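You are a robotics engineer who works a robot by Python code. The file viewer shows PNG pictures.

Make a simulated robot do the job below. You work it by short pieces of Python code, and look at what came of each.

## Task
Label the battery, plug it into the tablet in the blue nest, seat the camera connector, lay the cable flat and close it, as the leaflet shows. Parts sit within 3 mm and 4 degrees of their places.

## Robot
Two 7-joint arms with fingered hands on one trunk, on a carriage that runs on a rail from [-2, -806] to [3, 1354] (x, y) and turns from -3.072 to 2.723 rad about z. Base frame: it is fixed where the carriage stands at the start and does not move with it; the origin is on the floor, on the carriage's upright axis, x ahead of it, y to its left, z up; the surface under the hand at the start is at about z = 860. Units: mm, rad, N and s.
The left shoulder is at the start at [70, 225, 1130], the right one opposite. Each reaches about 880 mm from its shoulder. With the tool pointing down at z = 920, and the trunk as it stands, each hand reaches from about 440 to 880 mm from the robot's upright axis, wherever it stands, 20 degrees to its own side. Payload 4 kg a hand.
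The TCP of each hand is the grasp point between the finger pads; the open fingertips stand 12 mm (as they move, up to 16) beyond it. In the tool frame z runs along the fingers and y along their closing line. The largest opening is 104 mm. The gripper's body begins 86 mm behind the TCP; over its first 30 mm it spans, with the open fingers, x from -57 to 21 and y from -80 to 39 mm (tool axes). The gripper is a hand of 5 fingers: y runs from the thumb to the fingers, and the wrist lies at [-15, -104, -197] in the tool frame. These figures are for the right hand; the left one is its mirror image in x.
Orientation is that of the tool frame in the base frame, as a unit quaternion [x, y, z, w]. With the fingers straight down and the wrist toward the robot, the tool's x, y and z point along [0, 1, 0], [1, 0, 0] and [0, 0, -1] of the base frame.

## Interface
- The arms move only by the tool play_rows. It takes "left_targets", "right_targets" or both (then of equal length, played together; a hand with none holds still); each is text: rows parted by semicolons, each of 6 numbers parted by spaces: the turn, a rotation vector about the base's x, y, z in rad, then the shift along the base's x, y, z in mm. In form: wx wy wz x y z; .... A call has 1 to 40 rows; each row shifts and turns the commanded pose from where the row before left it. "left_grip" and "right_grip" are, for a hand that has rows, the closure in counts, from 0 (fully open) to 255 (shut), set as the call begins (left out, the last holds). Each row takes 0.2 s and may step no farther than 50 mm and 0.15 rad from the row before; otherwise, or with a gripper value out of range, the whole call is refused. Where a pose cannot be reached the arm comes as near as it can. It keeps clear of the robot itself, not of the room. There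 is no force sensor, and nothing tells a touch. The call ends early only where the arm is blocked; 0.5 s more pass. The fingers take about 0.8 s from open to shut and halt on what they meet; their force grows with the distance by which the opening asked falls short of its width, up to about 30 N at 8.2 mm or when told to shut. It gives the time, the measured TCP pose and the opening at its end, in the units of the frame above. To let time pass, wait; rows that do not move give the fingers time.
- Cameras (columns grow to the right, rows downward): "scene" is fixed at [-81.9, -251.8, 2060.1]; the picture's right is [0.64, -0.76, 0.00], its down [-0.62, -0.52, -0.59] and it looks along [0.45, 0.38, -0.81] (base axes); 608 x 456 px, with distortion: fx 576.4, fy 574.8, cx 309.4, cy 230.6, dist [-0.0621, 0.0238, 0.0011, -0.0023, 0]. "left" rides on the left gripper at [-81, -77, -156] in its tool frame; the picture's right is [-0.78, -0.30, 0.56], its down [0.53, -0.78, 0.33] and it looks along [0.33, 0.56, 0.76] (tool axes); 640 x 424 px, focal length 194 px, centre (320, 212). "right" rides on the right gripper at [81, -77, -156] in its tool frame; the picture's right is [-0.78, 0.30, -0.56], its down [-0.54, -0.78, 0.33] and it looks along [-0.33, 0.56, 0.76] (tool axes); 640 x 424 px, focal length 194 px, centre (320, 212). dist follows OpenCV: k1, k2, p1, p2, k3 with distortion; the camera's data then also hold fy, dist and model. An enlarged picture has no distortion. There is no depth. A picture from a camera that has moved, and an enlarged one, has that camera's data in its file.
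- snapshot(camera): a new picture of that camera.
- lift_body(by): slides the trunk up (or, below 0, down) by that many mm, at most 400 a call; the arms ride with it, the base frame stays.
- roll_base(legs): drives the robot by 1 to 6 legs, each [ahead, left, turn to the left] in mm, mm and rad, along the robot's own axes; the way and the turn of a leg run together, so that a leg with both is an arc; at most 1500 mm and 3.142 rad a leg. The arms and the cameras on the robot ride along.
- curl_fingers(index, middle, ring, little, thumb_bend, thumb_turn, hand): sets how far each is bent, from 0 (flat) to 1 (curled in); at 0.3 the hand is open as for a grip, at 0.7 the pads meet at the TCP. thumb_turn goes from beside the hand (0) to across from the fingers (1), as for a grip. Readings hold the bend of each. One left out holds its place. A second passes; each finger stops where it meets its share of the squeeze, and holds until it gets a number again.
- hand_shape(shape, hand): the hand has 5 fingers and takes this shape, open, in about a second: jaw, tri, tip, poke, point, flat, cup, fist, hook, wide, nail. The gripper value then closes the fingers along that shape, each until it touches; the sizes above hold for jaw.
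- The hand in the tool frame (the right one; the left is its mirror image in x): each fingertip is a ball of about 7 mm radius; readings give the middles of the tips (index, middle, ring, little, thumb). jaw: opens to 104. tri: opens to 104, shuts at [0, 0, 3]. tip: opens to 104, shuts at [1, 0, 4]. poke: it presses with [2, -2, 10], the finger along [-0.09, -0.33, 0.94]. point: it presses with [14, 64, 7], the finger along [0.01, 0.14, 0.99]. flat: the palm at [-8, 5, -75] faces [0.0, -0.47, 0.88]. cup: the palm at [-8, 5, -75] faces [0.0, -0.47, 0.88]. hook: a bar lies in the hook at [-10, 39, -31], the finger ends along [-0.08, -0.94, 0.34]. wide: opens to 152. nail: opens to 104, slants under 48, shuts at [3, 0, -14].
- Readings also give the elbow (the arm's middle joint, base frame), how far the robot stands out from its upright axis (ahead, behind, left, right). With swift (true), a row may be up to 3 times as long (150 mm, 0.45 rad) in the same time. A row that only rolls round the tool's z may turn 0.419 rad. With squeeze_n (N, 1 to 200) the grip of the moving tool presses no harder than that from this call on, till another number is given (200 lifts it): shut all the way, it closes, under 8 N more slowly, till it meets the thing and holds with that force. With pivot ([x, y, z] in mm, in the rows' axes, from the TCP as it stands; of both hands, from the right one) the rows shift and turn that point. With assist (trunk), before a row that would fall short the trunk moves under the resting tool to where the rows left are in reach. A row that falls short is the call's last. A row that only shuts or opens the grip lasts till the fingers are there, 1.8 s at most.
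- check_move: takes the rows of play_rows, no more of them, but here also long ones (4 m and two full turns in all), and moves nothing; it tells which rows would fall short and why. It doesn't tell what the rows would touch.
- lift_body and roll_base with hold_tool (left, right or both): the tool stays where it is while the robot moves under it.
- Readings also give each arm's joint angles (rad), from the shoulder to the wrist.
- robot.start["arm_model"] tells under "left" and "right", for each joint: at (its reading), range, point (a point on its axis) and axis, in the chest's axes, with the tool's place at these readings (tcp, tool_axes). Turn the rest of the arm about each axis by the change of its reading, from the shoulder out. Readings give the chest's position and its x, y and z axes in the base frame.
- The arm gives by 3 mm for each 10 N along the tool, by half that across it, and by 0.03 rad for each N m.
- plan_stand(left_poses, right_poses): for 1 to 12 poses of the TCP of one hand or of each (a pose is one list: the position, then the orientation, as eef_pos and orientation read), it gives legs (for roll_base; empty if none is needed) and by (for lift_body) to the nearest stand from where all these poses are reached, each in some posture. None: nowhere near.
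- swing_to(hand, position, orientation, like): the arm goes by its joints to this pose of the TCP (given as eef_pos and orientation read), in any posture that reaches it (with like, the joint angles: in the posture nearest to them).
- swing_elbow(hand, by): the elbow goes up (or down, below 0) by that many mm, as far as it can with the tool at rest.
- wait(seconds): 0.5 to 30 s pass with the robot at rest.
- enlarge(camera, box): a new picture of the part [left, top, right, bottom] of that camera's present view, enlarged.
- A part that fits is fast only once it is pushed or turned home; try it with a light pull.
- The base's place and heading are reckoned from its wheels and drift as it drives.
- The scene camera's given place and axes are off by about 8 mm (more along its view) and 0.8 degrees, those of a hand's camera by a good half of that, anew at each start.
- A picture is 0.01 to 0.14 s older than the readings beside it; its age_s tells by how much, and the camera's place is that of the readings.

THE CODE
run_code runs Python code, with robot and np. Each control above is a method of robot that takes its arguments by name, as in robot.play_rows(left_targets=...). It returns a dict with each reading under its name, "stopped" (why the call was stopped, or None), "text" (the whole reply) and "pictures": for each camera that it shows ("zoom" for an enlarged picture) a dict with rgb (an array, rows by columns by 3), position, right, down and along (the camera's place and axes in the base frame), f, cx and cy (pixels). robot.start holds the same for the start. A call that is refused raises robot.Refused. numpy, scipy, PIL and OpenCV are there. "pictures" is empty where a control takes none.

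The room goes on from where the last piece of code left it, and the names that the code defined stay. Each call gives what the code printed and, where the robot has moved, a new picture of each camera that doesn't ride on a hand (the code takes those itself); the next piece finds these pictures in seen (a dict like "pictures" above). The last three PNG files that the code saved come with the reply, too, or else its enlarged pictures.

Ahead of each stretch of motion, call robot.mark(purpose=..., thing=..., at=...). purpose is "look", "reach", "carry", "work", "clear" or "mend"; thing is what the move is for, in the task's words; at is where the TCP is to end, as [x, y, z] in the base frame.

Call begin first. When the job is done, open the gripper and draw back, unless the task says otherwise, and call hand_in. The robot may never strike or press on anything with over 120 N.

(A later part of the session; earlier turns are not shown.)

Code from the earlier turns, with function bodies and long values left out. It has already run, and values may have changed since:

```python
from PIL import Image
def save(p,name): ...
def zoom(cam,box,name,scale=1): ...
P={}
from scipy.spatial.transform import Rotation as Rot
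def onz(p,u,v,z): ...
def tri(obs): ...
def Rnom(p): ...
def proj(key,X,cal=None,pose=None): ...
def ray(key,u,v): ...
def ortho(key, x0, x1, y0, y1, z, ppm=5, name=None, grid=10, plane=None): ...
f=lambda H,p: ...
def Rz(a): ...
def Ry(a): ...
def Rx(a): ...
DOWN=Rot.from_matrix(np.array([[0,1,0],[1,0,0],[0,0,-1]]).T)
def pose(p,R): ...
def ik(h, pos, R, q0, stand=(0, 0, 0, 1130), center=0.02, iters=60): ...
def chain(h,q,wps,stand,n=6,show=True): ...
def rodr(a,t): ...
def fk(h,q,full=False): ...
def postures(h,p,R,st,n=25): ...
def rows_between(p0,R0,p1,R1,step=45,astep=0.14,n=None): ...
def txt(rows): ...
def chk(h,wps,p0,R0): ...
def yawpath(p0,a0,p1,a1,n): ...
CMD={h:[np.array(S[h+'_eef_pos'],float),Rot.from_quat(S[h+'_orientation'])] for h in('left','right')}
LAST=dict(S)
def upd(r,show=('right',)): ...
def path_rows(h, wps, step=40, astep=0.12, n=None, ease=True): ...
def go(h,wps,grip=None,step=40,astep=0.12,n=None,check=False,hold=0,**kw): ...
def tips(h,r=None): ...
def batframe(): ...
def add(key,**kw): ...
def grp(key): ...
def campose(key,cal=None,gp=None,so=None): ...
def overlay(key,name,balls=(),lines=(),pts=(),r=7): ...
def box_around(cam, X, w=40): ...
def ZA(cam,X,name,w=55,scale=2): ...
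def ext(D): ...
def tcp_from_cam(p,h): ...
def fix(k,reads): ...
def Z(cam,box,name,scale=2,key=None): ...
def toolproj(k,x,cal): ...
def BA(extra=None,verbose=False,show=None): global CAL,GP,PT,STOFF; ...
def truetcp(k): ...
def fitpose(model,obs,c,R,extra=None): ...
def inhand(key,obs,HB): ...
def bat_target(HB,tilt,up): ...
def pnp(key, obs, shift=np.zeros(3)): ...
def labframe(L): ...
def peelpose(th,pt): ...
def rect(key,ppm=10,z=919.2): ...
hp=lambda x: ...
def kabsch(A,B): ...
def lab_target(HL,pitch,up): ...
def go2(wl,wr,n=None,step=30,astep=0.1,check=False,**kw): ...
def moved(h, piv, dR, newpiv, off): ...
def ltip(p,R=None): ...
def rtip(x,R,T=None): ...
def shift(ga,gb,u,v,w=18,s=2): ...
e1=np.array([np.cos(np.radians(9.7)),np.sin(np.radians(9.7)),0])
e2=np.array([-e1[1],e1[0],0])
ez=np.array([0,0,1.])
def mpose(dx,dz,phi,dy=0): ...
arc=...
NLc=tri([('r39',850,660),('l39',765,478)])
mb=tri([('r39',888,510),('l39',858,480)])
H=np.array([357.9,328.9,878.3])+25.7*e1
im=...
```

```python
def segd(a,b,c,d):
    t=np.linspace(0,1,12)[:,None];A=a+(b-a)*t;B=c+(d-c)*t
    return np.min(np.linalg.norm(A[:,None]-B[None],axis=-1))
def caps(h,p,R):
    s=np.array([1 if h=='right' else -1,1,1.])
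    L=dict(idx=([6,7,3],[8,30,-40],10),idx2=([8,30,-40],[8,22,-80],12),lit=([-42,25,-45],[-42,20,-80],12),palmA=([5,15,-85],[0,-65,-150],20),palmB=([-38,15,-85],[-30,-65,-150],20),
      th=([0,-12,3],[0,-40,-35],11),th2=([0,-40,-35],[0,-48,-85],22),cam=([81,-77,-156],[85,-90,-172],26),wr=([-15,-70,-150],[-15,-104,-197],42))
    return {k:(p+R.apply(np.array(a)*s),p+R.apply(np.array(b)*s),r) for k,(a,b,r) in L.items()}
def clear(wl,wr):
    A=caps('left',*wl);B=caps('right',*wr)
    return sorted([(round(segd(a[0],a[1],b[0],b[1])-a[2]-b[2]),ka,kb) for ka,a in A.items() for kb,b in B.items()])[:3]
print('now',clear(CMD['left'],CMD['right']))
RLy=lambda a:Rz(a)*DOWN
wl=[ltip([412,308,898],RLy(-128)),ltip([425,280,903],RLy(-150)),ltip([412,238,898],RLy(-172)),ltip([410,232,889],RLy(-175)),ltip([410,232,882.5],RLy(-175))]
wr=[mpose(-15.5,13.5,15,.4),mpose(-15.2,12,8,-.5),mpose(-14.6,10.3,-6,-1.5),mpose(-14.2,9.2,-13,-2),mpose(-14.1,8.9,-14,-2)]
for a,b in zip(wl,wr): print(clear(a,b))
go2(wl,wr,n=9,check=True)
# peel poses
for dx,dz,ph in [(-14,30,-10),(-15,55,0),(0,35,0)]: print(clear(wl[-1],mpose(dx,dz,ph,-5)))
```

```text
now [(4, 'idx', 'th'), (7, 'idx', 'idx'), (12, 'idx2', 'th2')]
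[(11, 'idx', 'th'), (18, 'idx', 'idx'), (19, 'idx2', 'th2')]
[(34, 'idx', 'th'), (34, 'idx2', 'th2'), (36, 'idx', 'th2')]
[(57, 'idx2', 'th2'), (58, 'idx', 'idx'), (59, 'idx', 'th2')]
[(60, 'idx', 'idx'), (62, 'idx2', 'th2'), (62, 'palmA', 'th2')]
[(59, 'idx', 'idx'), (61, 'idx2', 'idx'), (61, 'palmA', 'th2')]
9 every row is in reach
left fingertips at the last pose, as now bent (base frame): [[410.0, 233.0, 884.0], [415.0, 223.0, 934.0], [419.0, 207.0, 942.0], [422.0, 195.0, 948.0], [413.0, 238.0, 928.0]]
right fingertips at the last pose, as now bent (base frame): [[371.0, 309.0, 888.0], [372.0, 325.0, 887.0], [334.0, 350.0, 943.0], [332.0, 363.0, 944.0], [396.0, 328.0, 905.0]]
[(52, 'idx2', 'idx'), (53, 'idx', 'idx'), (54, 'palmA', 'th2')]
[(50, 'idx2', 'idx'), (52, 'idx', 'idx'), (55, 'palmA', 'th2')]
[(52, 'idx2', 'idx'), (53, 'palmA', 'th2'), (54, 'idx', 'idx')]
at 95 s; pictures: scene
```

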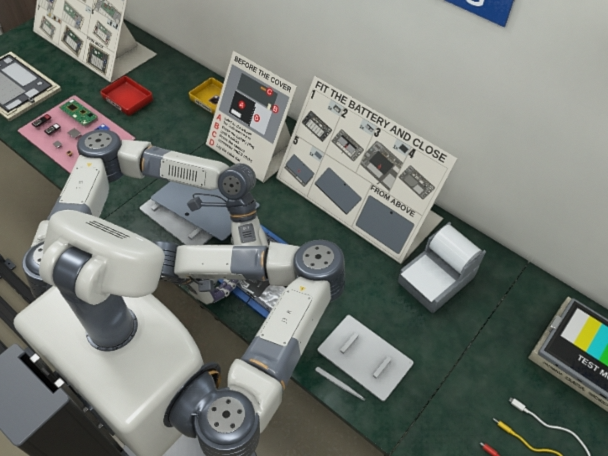

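```python
def sync(wl,wr,step=25,astep=0.13,check=False,ns=None,**kw):
    sv={h:list(CMD[h]) for h in CMD};RLs=[];RRs=[]
    for i,(a,b) in enumerate(zip(wl,wr)):
        a=a if a is not None else tuple(CMD['left']);b=b if b is not None else tuple(CMD['right'])
        n=1
        for h,w in (('left',a),('right',b)):
            n=max(n,int(np.ceil(np.linalg.norm(w[0]-CMD[h][0])/step-1e-6)),int(np.ceil((w[1]*CMD[h][1].inv()).magnitude()/astep-1e-6)))
        if ns and ns[i]: n=max(n,ns[i])
        for h,w,L in (('left',a,RLs),('right',b,RRs)):
            row=np.r_[(w[1]*CMD[h][1].inv()).as_rotvec(),np.array(w[0])-CMD[h][0]]/n
            L+=[row]*n;CMD[h]=[np.array(w[0],float),w[1]]
    a=dict(left_targets=txt(RLs),right_targets=txt(RRs))
    if check:
        CMD.update(sv);r=robot.check_move(**a);print(len(RLs),r['text']);return r
    try: r=robot.play_rows(**a,**kw)
    except Exception:
        CMD.update(sv);raise
    return upd(r,('left','right'))
wr[-2]=mpose(-14.2,9.6,-13,-2);wr[-1]=mpose(-14.0,9.3,-14,-2)
robot.mark(purpose='mend',thing='label',at=[372,317,894])
r=sync(wl,wr,ns=[0,0,0,0,2],squeeze_n=10)
print(tips('right')[[0,1,4]],tips('left')[[0,4]])
ZA('right',[380,315,892],'r40',35);ZA('left',[378,320,892],'l40',35);ZA('scene',[385,295,885],'s40',45)
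```

```text
left t 97.2 pos [409.5 231.1 889.6] err [-0.78 -0.46  3.1 ] rerr deg [-0.25  0.07  0.11] gap 0.0 
  q [ 1.44  0.23 -1.51  1.51  2.08 -1.71 -1.74] bend [0.71, 0.93, 0.95, 0.96, 1.0, 1.0] 
  tips [[-2.3, -0.1, 3.0], [8.8, -3.7, -47.2], [25.7, -7.6, -54.6], [36.5, -8.2, -60.8], [-5.0, -3.2, -41.1]]
right t 97.2 pos [374.4 317.8 894.5] err [ 0.66 -1.42  2.13] rerr deg [-0.23 -0.09  0.18] gap 21.7 
  q [ 1.55 -0.09 -1.62  1.76 -1.52  1.76  1.72] bend [0.69, 0.71, 1.0, 1.0, 0.58, 1.0] 
  tips [[6.8, 8.0, 3.8], [-8.5, 3.3, 2.8], [-24.9, -3.8, -65.6], [-36.7, -5.8, -70.4], [-4.1, -27.1, 2.4]]
[[371.29 308.79 888.68]
 [372.23 324.8  888.4 ]
 [396.71 328.43 906.59]] [[409.39 233.39 886.59]
 [412.29 236.54 930.67]]
at 97 s; pictures: scene, r40.png, l40.png, s40.png
```

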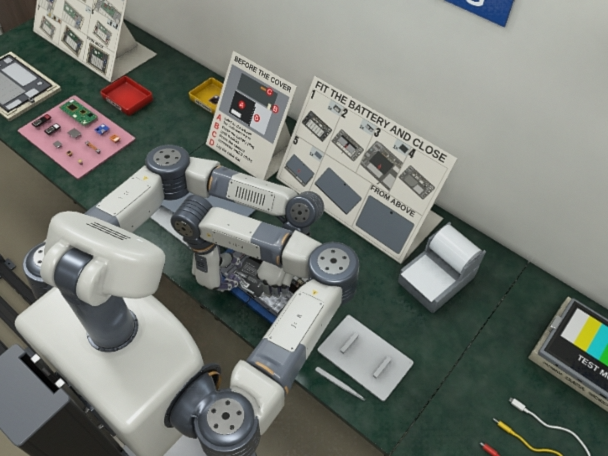

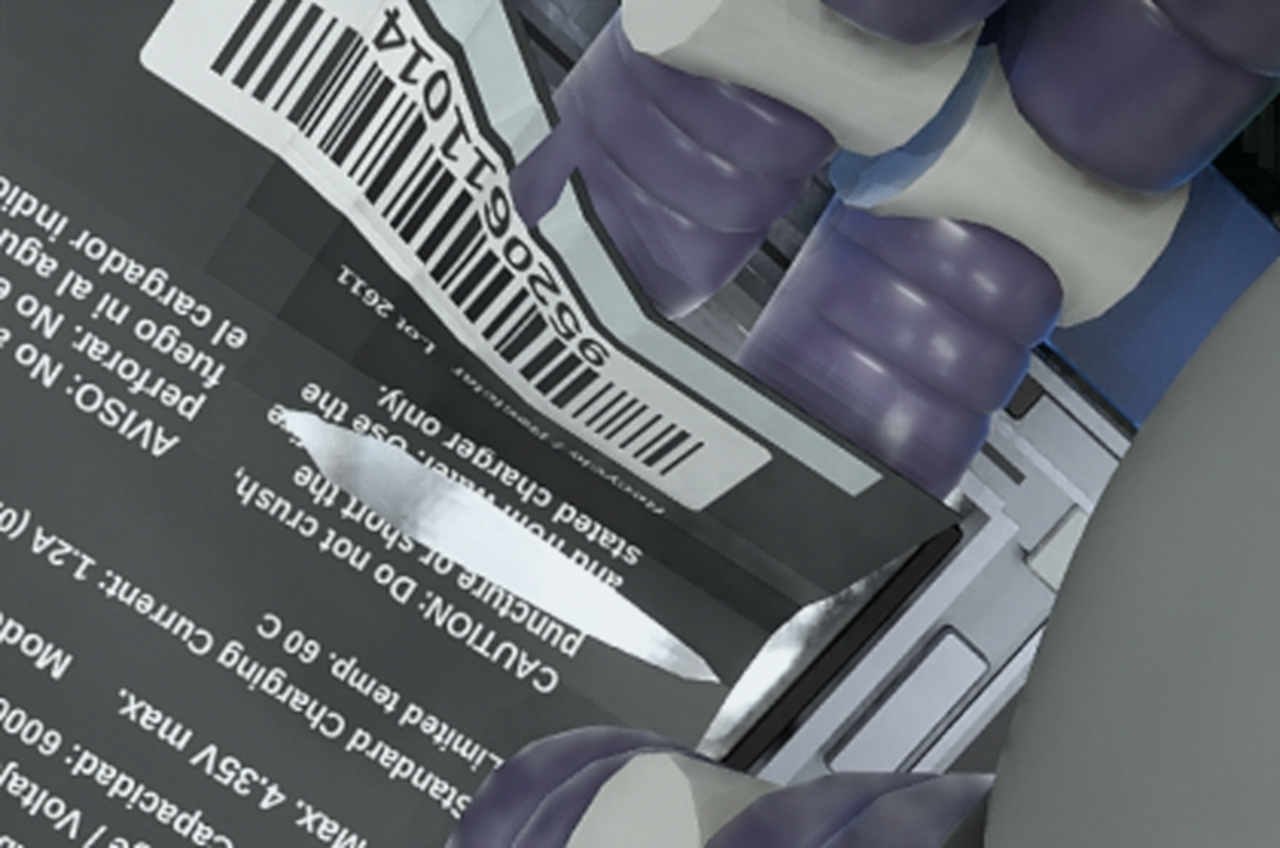

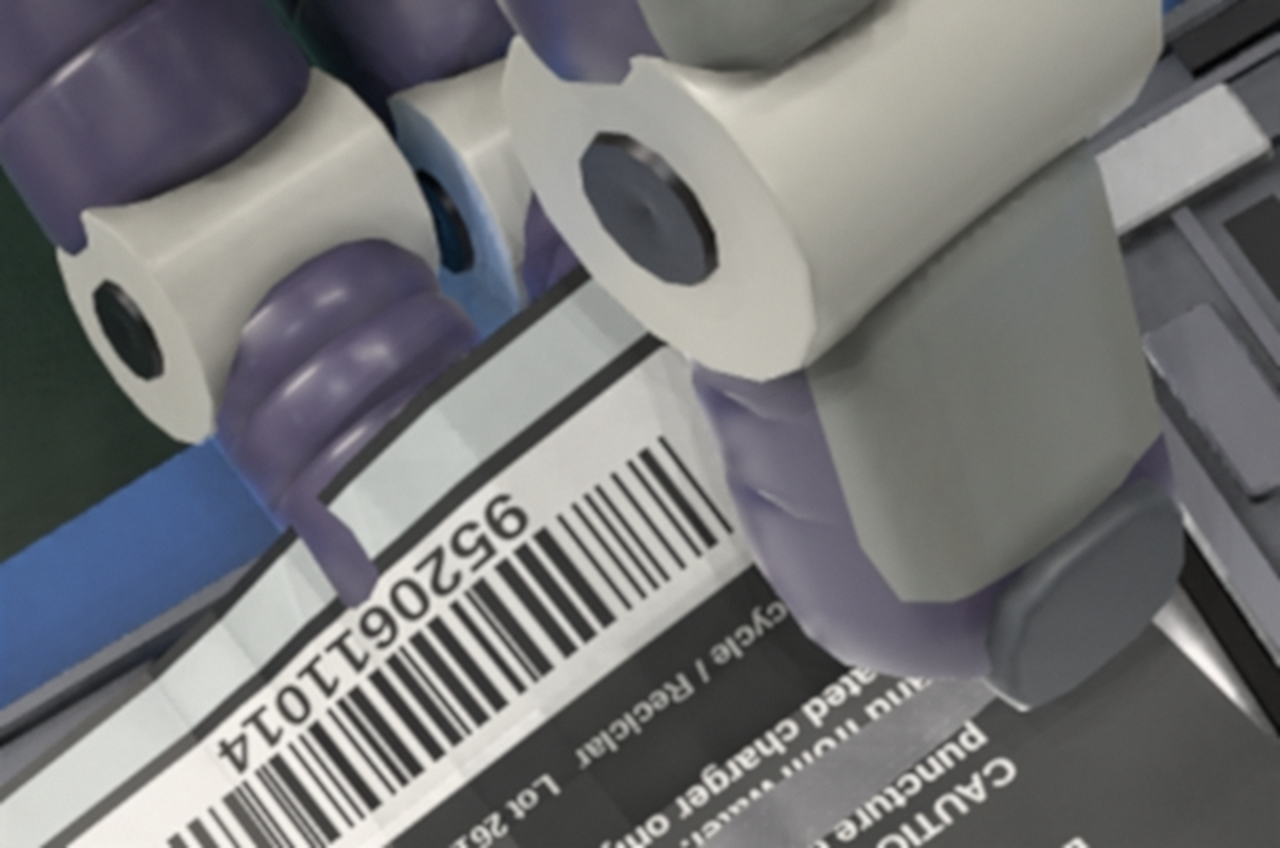

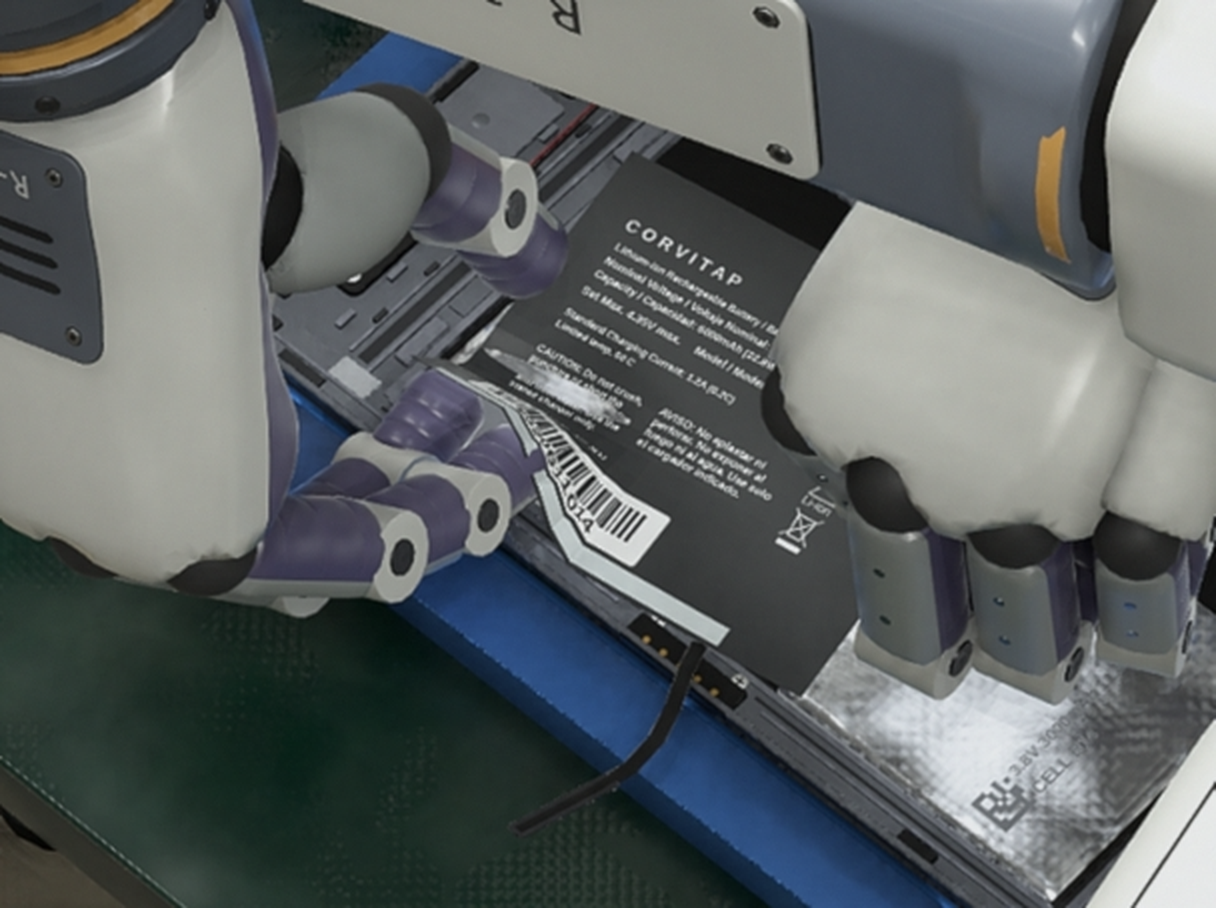

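```python
robot.mark(purpose='mend',thing='label',at=[374,318,894])
r=upd(robot.curl_fingers(thumb_bend=0.76,index=0.73,hand='right'))
print(tips('right')[[0,1,4]])
ZA('right',[380,315,892],'r41',35);ZA('left',[378,320,892],'l41',35);ZA('scene',[385,310,885],'s41',30)
```

```text
right t 98.6 pos [374.5 318.  894.5] err [ 0.76 -1.22  2.13] rerr deg [-0.09 -0.04  0.29] gap 0.1 
  q [ 1.55 -0.09 -1.62  1.76 -1.52  1.76  1.72] bend [0.72, 0.71, 1.0, 1.0, 0.68, 1.0] 
  tips [[6.0, 4.2, 2.0], [-9.4, 3.1, 3.5], [-24.9, -3.8, -65.6], [-36.7, -5.8, -70.4], [-1.5, -7.7, 1.6]]
[[373.23 310.94 892.01]
 [372.75 325.85 887.75]
 [381.33 321.25 897.12]]
at 99 s; pictures: scene, r41.png, l41.png, s41.png
```

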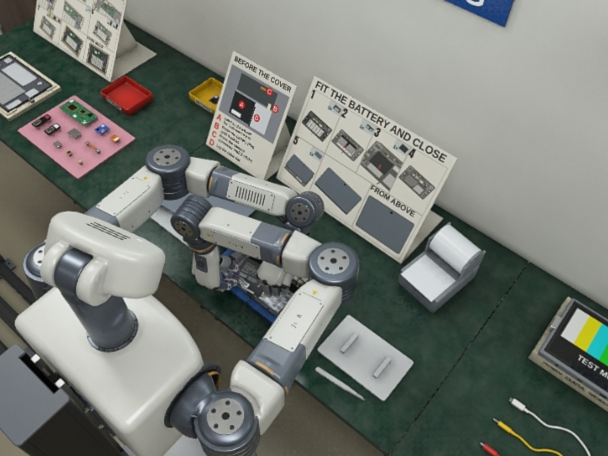

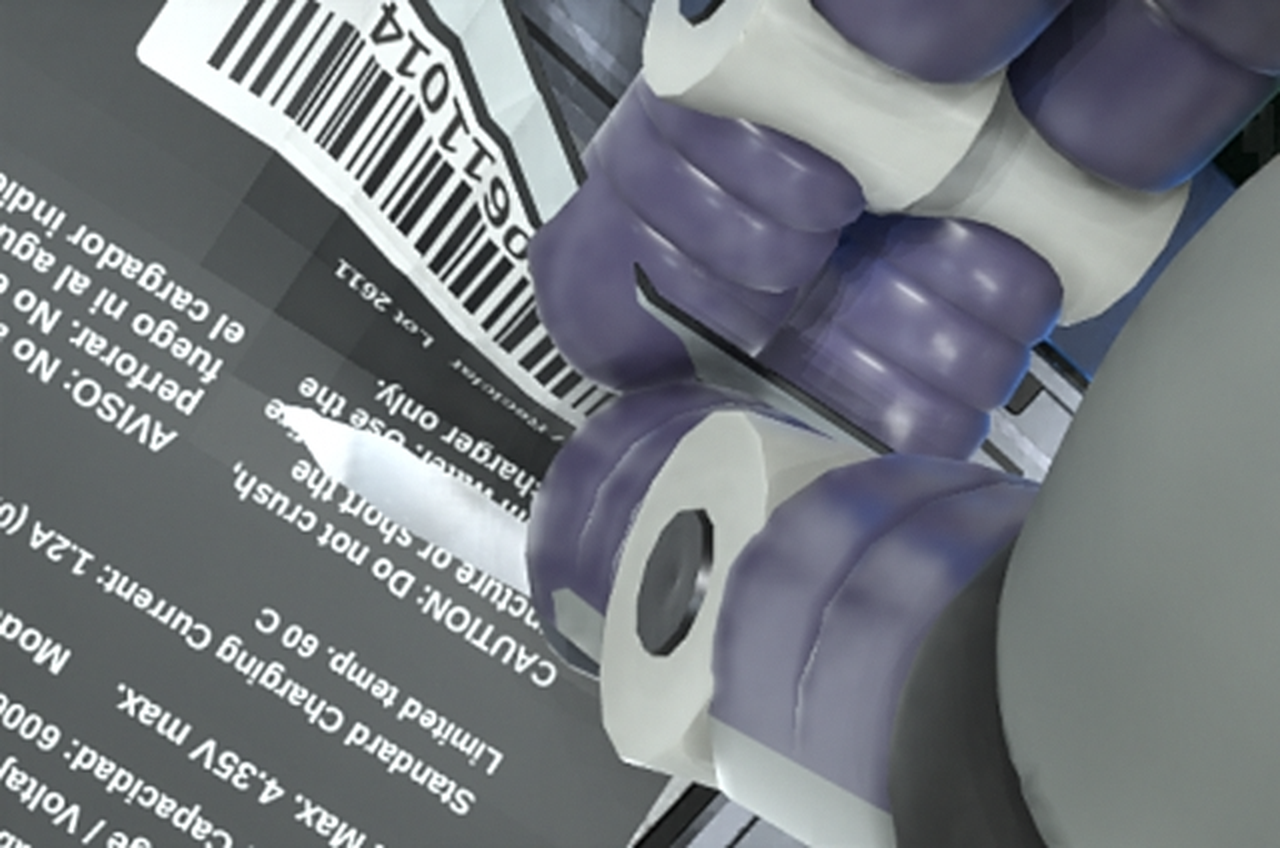

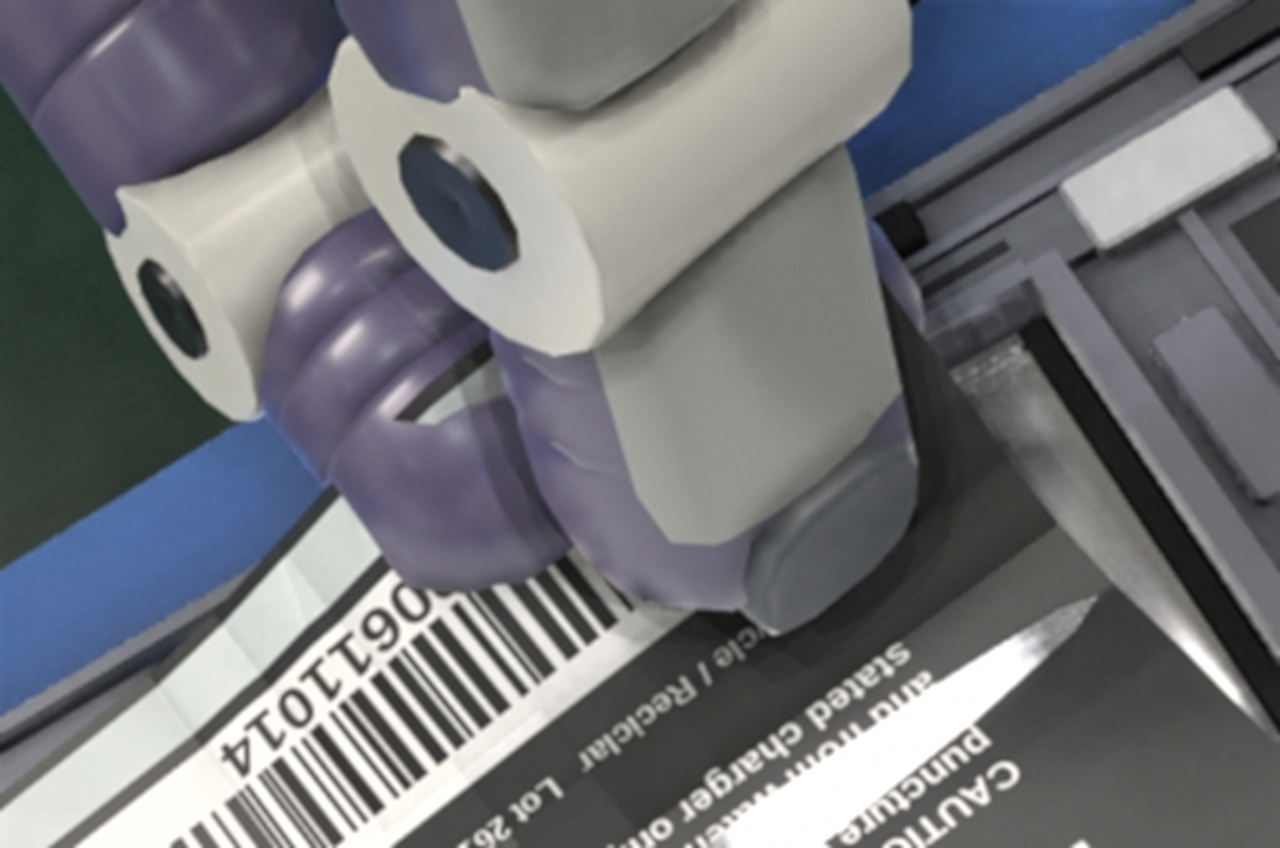

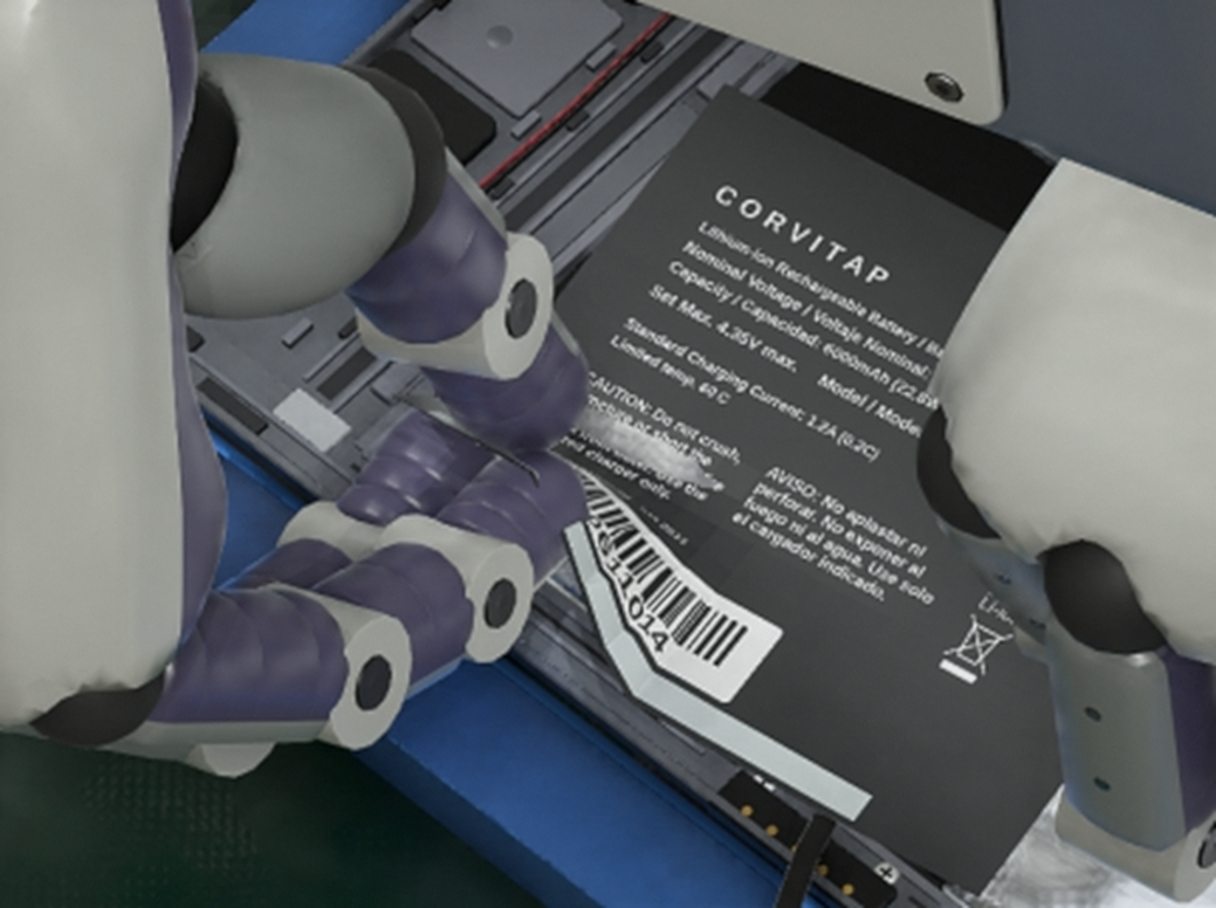

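```python
robot.mark(purpose='mend',thing='label',at=[376,317,902])
offR=np.array([0.6,-1.5,1.8])
Hc=H-12*e2
def rmove(d,roll=0,pitch=0,yaw=0,piv=None):
    dR=Rz(yaw)*Rot.from_rotvec(np.radians(roll)*e1)*Rot.from_rotvec(np.radians(pitch)*e2)
    return moved('right',piv,dR,piv+np.array(d,float),offR)
r=go('right',[rmove(1.0*e1-0.5*e2+6.5*ez,roll=6,pitch=2,piv=Hc)],n=3)
Hc=Hc+1.0*e1-0.5*e2+6.5*ez
ZA('right',[400,295,885],'r42',60);ZA('left',[390,305,890],'l42',50);ZA('scene',[395,300,885],'s42',40)
```

```text
right t 99.7 pos [375.7 316.3 900.5] err [ 0.06 -1.02  1.52] rerr deg [ 0.18 -0.12 -0.09] gap 0.1 
  q [ 1.54 -0.01 -1.57  1.8  -1.51  1.71  1.68] bend [0.72, 0.7, 1.0, 1.0, 0.68, 1.0] 
  tips [[5.9, 4.1, 1.1], [-8.5, 5.4, 4.0], [-24.9, -3.8, -65.6], [-36.7, -5.8, -70.4], [-1.5, -7.7, 1.6]]
at 100 s; pictures: scene, r42.png, l42.png, s42.png
```

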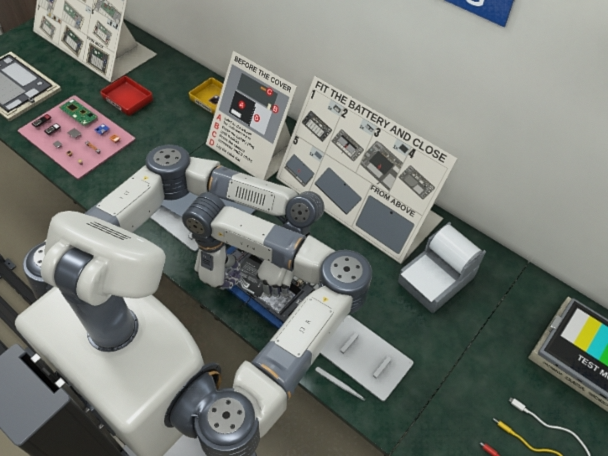

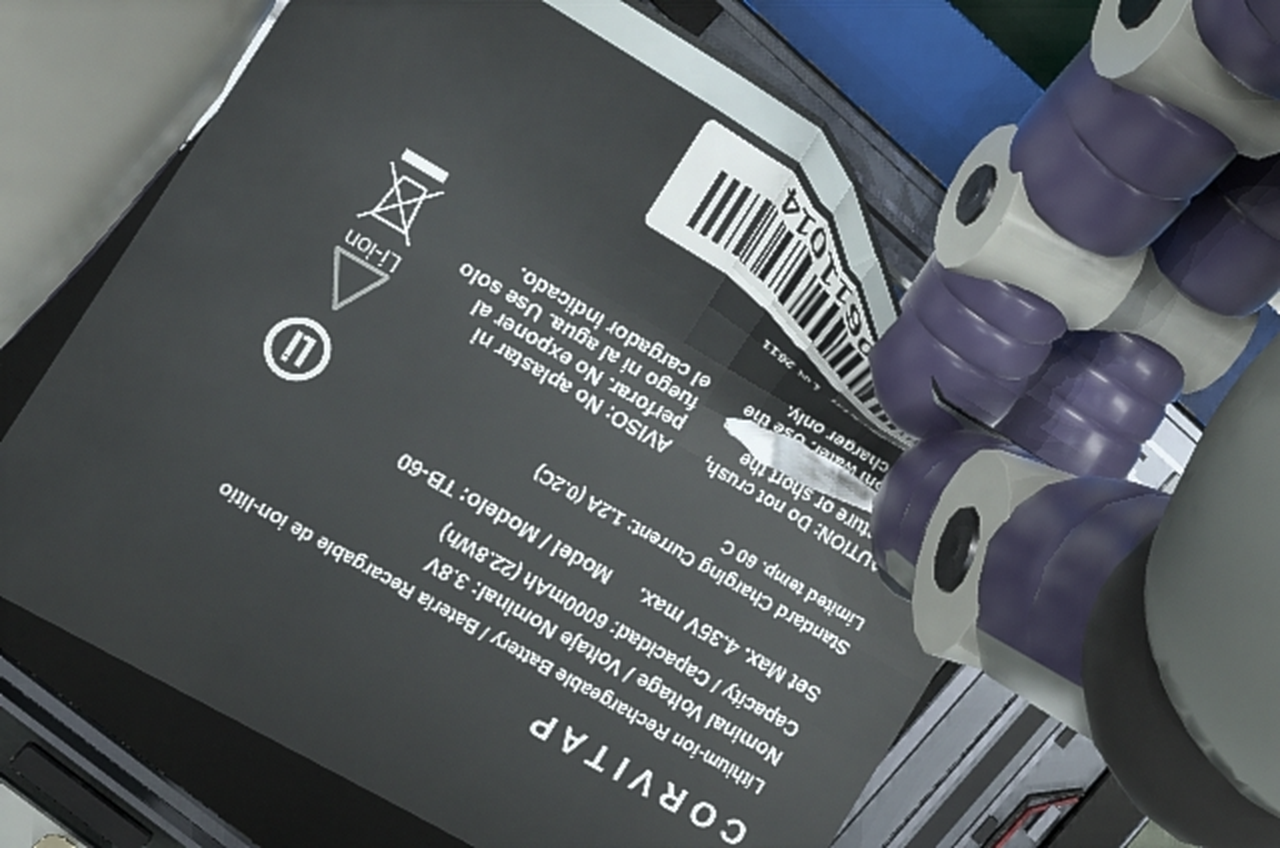

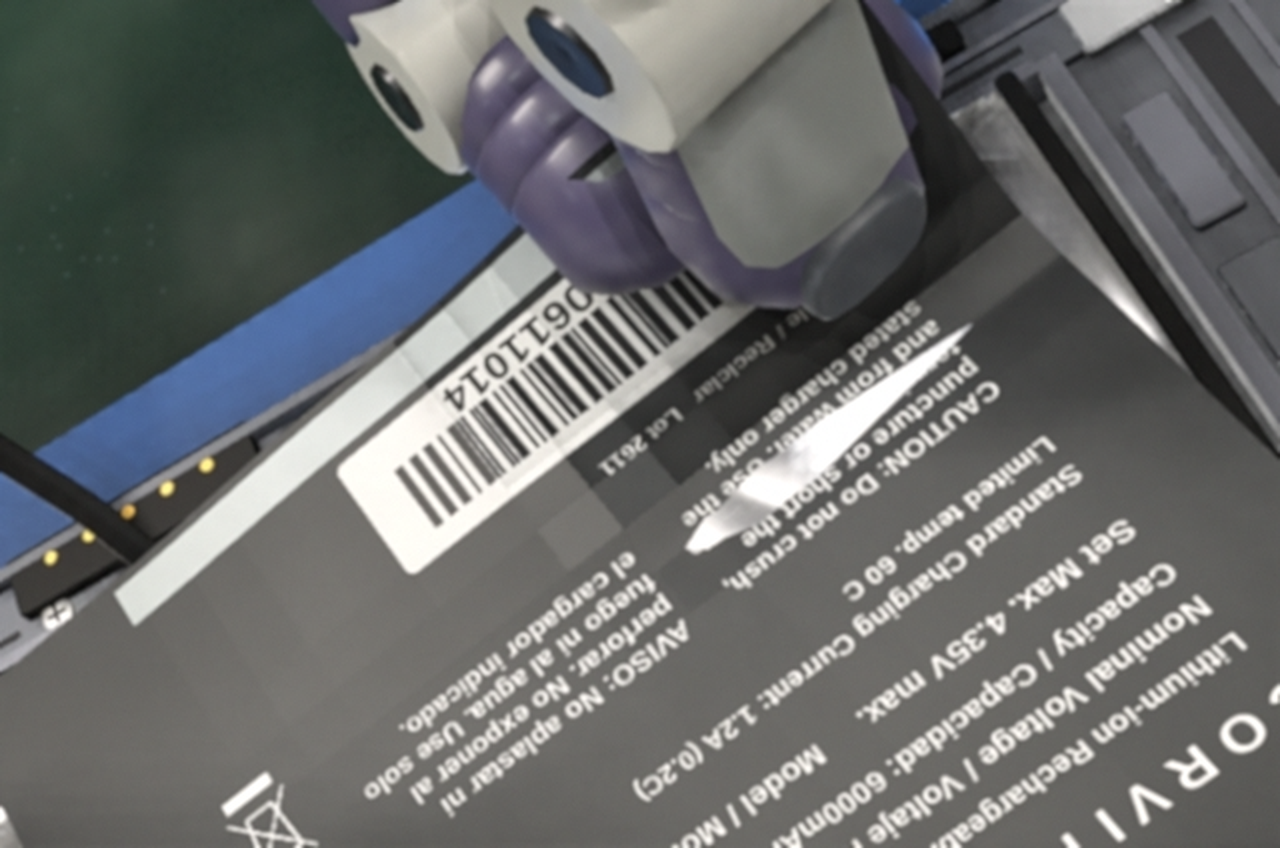

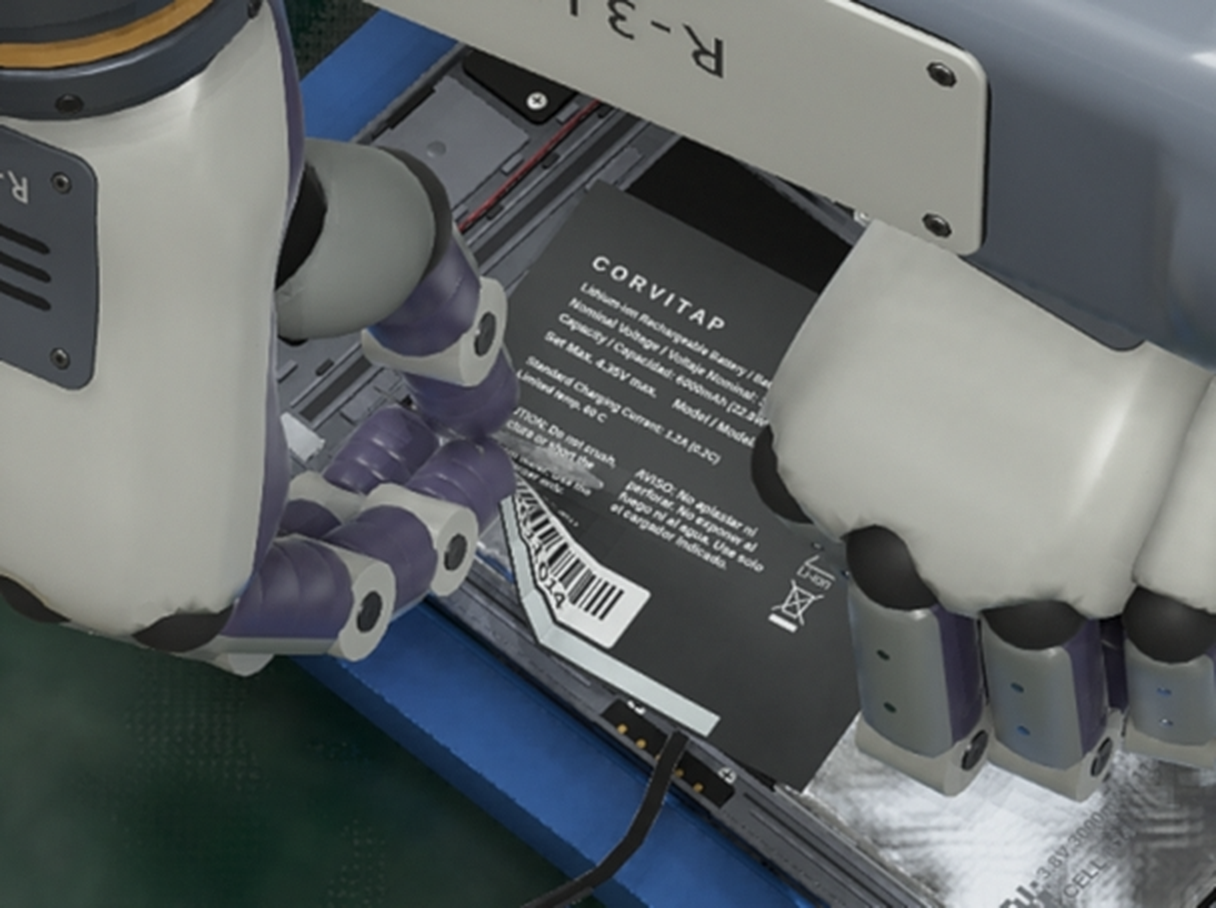

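```python
print('C',*tri([('r42',734,831),('s42',600,264)]))
print('bcR',*tri([('r42',712,120),('l42',338,470),('s42',621,648)]))
print('Limited L',*tri([('r42',862,620),('l42',1050,443),('s42',519,376)]))
print('stR',*tri([('l42',115,598),('s42',709,736)]))
print(LAST['left_eef_pos'],CMD['left'][0],LAST['left_fingertips'][0],LAST['right_eef_pos'],CMD['right'][0])
print('before C',onz('s41',724,195,878.3),'now',onz('s42',600,264,878.3))
ZA('left',[378,330,882],'l42z',18);ZA('scene',[430,330,880],'s42z',18)
```

```text
C [424.77 330.62 877.93] [0.29 0.29]
bcR [373.19 279.63 880.28] [0.18 1.19 1.31]
Limited L [400.06 325.57 879.78] [0.51 0.81 0.34]
stR [371.58 258.25 878.98] [0.28 0.28]
[409.6, 230.9, 889.4] [410.28 231.56 886.5 ] [-3.0, -4.7, 1.1] [375.7, 316.3, 900.5] [375.64 317.32 898.98]
before C [424.41 329.56 878.3 ] now [424.43 330.67 878.3 ]
at 100 s; pictures: l42z.png, s42z.png
```

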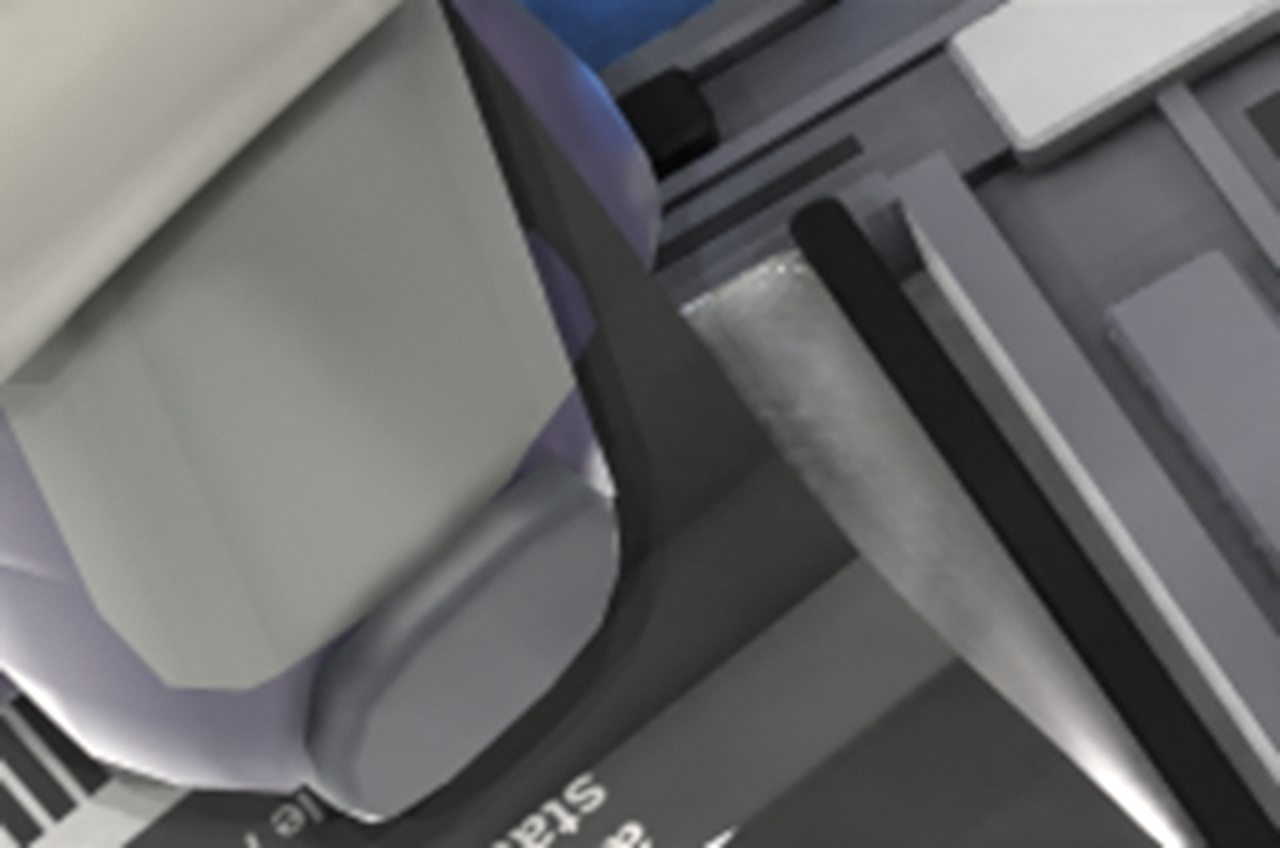

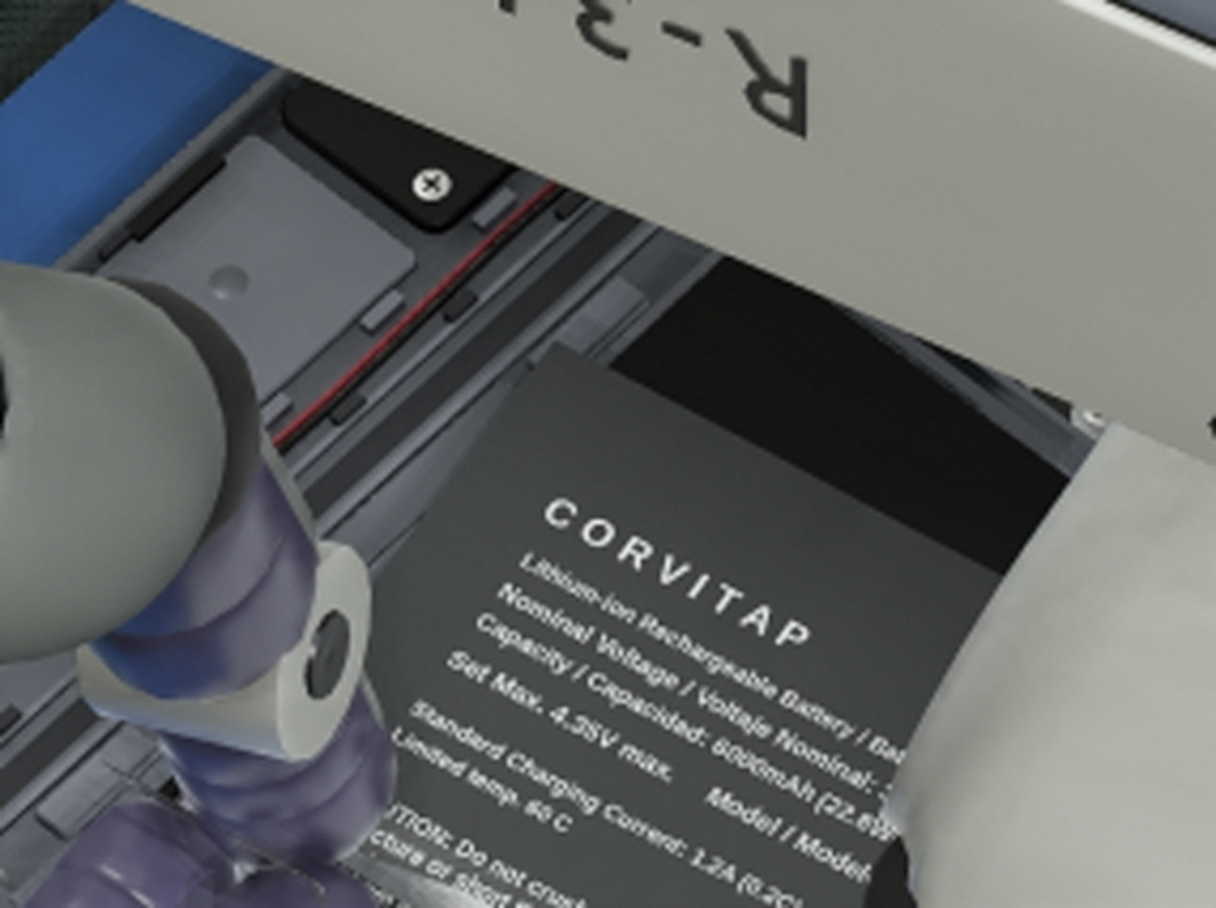

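```python
pl=robot.snapshot(camera='left');pr=robot.snapshot(camera='right')
print(pl['left_fingertips'][0],pl['left_bend'],pl['left_eef_pos'],pl['left_orientation'],pl['right_eef_pos'],pl['right_fingertips'])
ZA('left',[410,235,895],'l42f',50)
im=Image.fromarray(np.asarray(pr['pictures']['right']['rgb']).astype(np.uint8));im.resize((1280,848),Image.LANCZOS).save('r42full.png')
ZA('scene',[385,215,880],'s42f',30)
```

```text
Traceback (most recent call last):
  File "code105", line 2, in <module>
    print(pl['left_fingertips'][0],pl['left_bend'],pl['left_eef_pos'],pl['left_orientation'],pl['right_eef_pos'],pl['right_fingertips'])
          ~~^^^^^^^^^^^^^^^^^^^
KeyError: 'left_fingertips'
at 100 s; pictures: none, as the robot has not moved
```

```python
ZA('left',[410,235,895],'l42f',50)
im=Image.fromarray(np.asarray(pr['pictures']['right']['rgb']).astype(np.uint8));im.resize((1280,848),Image.LANCZOS).save('r42full.png')
ZA('scene',[385,215,880],'s42f',30)
print(LAST['left_bend'],proj('l42f',tips('left')[0]),proj('l42f',np.array(LAST['left_eef_pos'])+CMD['left'][1].apply([-2.3,-0.1,3])))
```

```text
[0.73, 0.93, 0.95, 0.96, 1.0, 1.0] [701.8  501.11] [689.84 458.13]
at 100 s; pictures: l42f.png, r42full.png, s42f.png
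```

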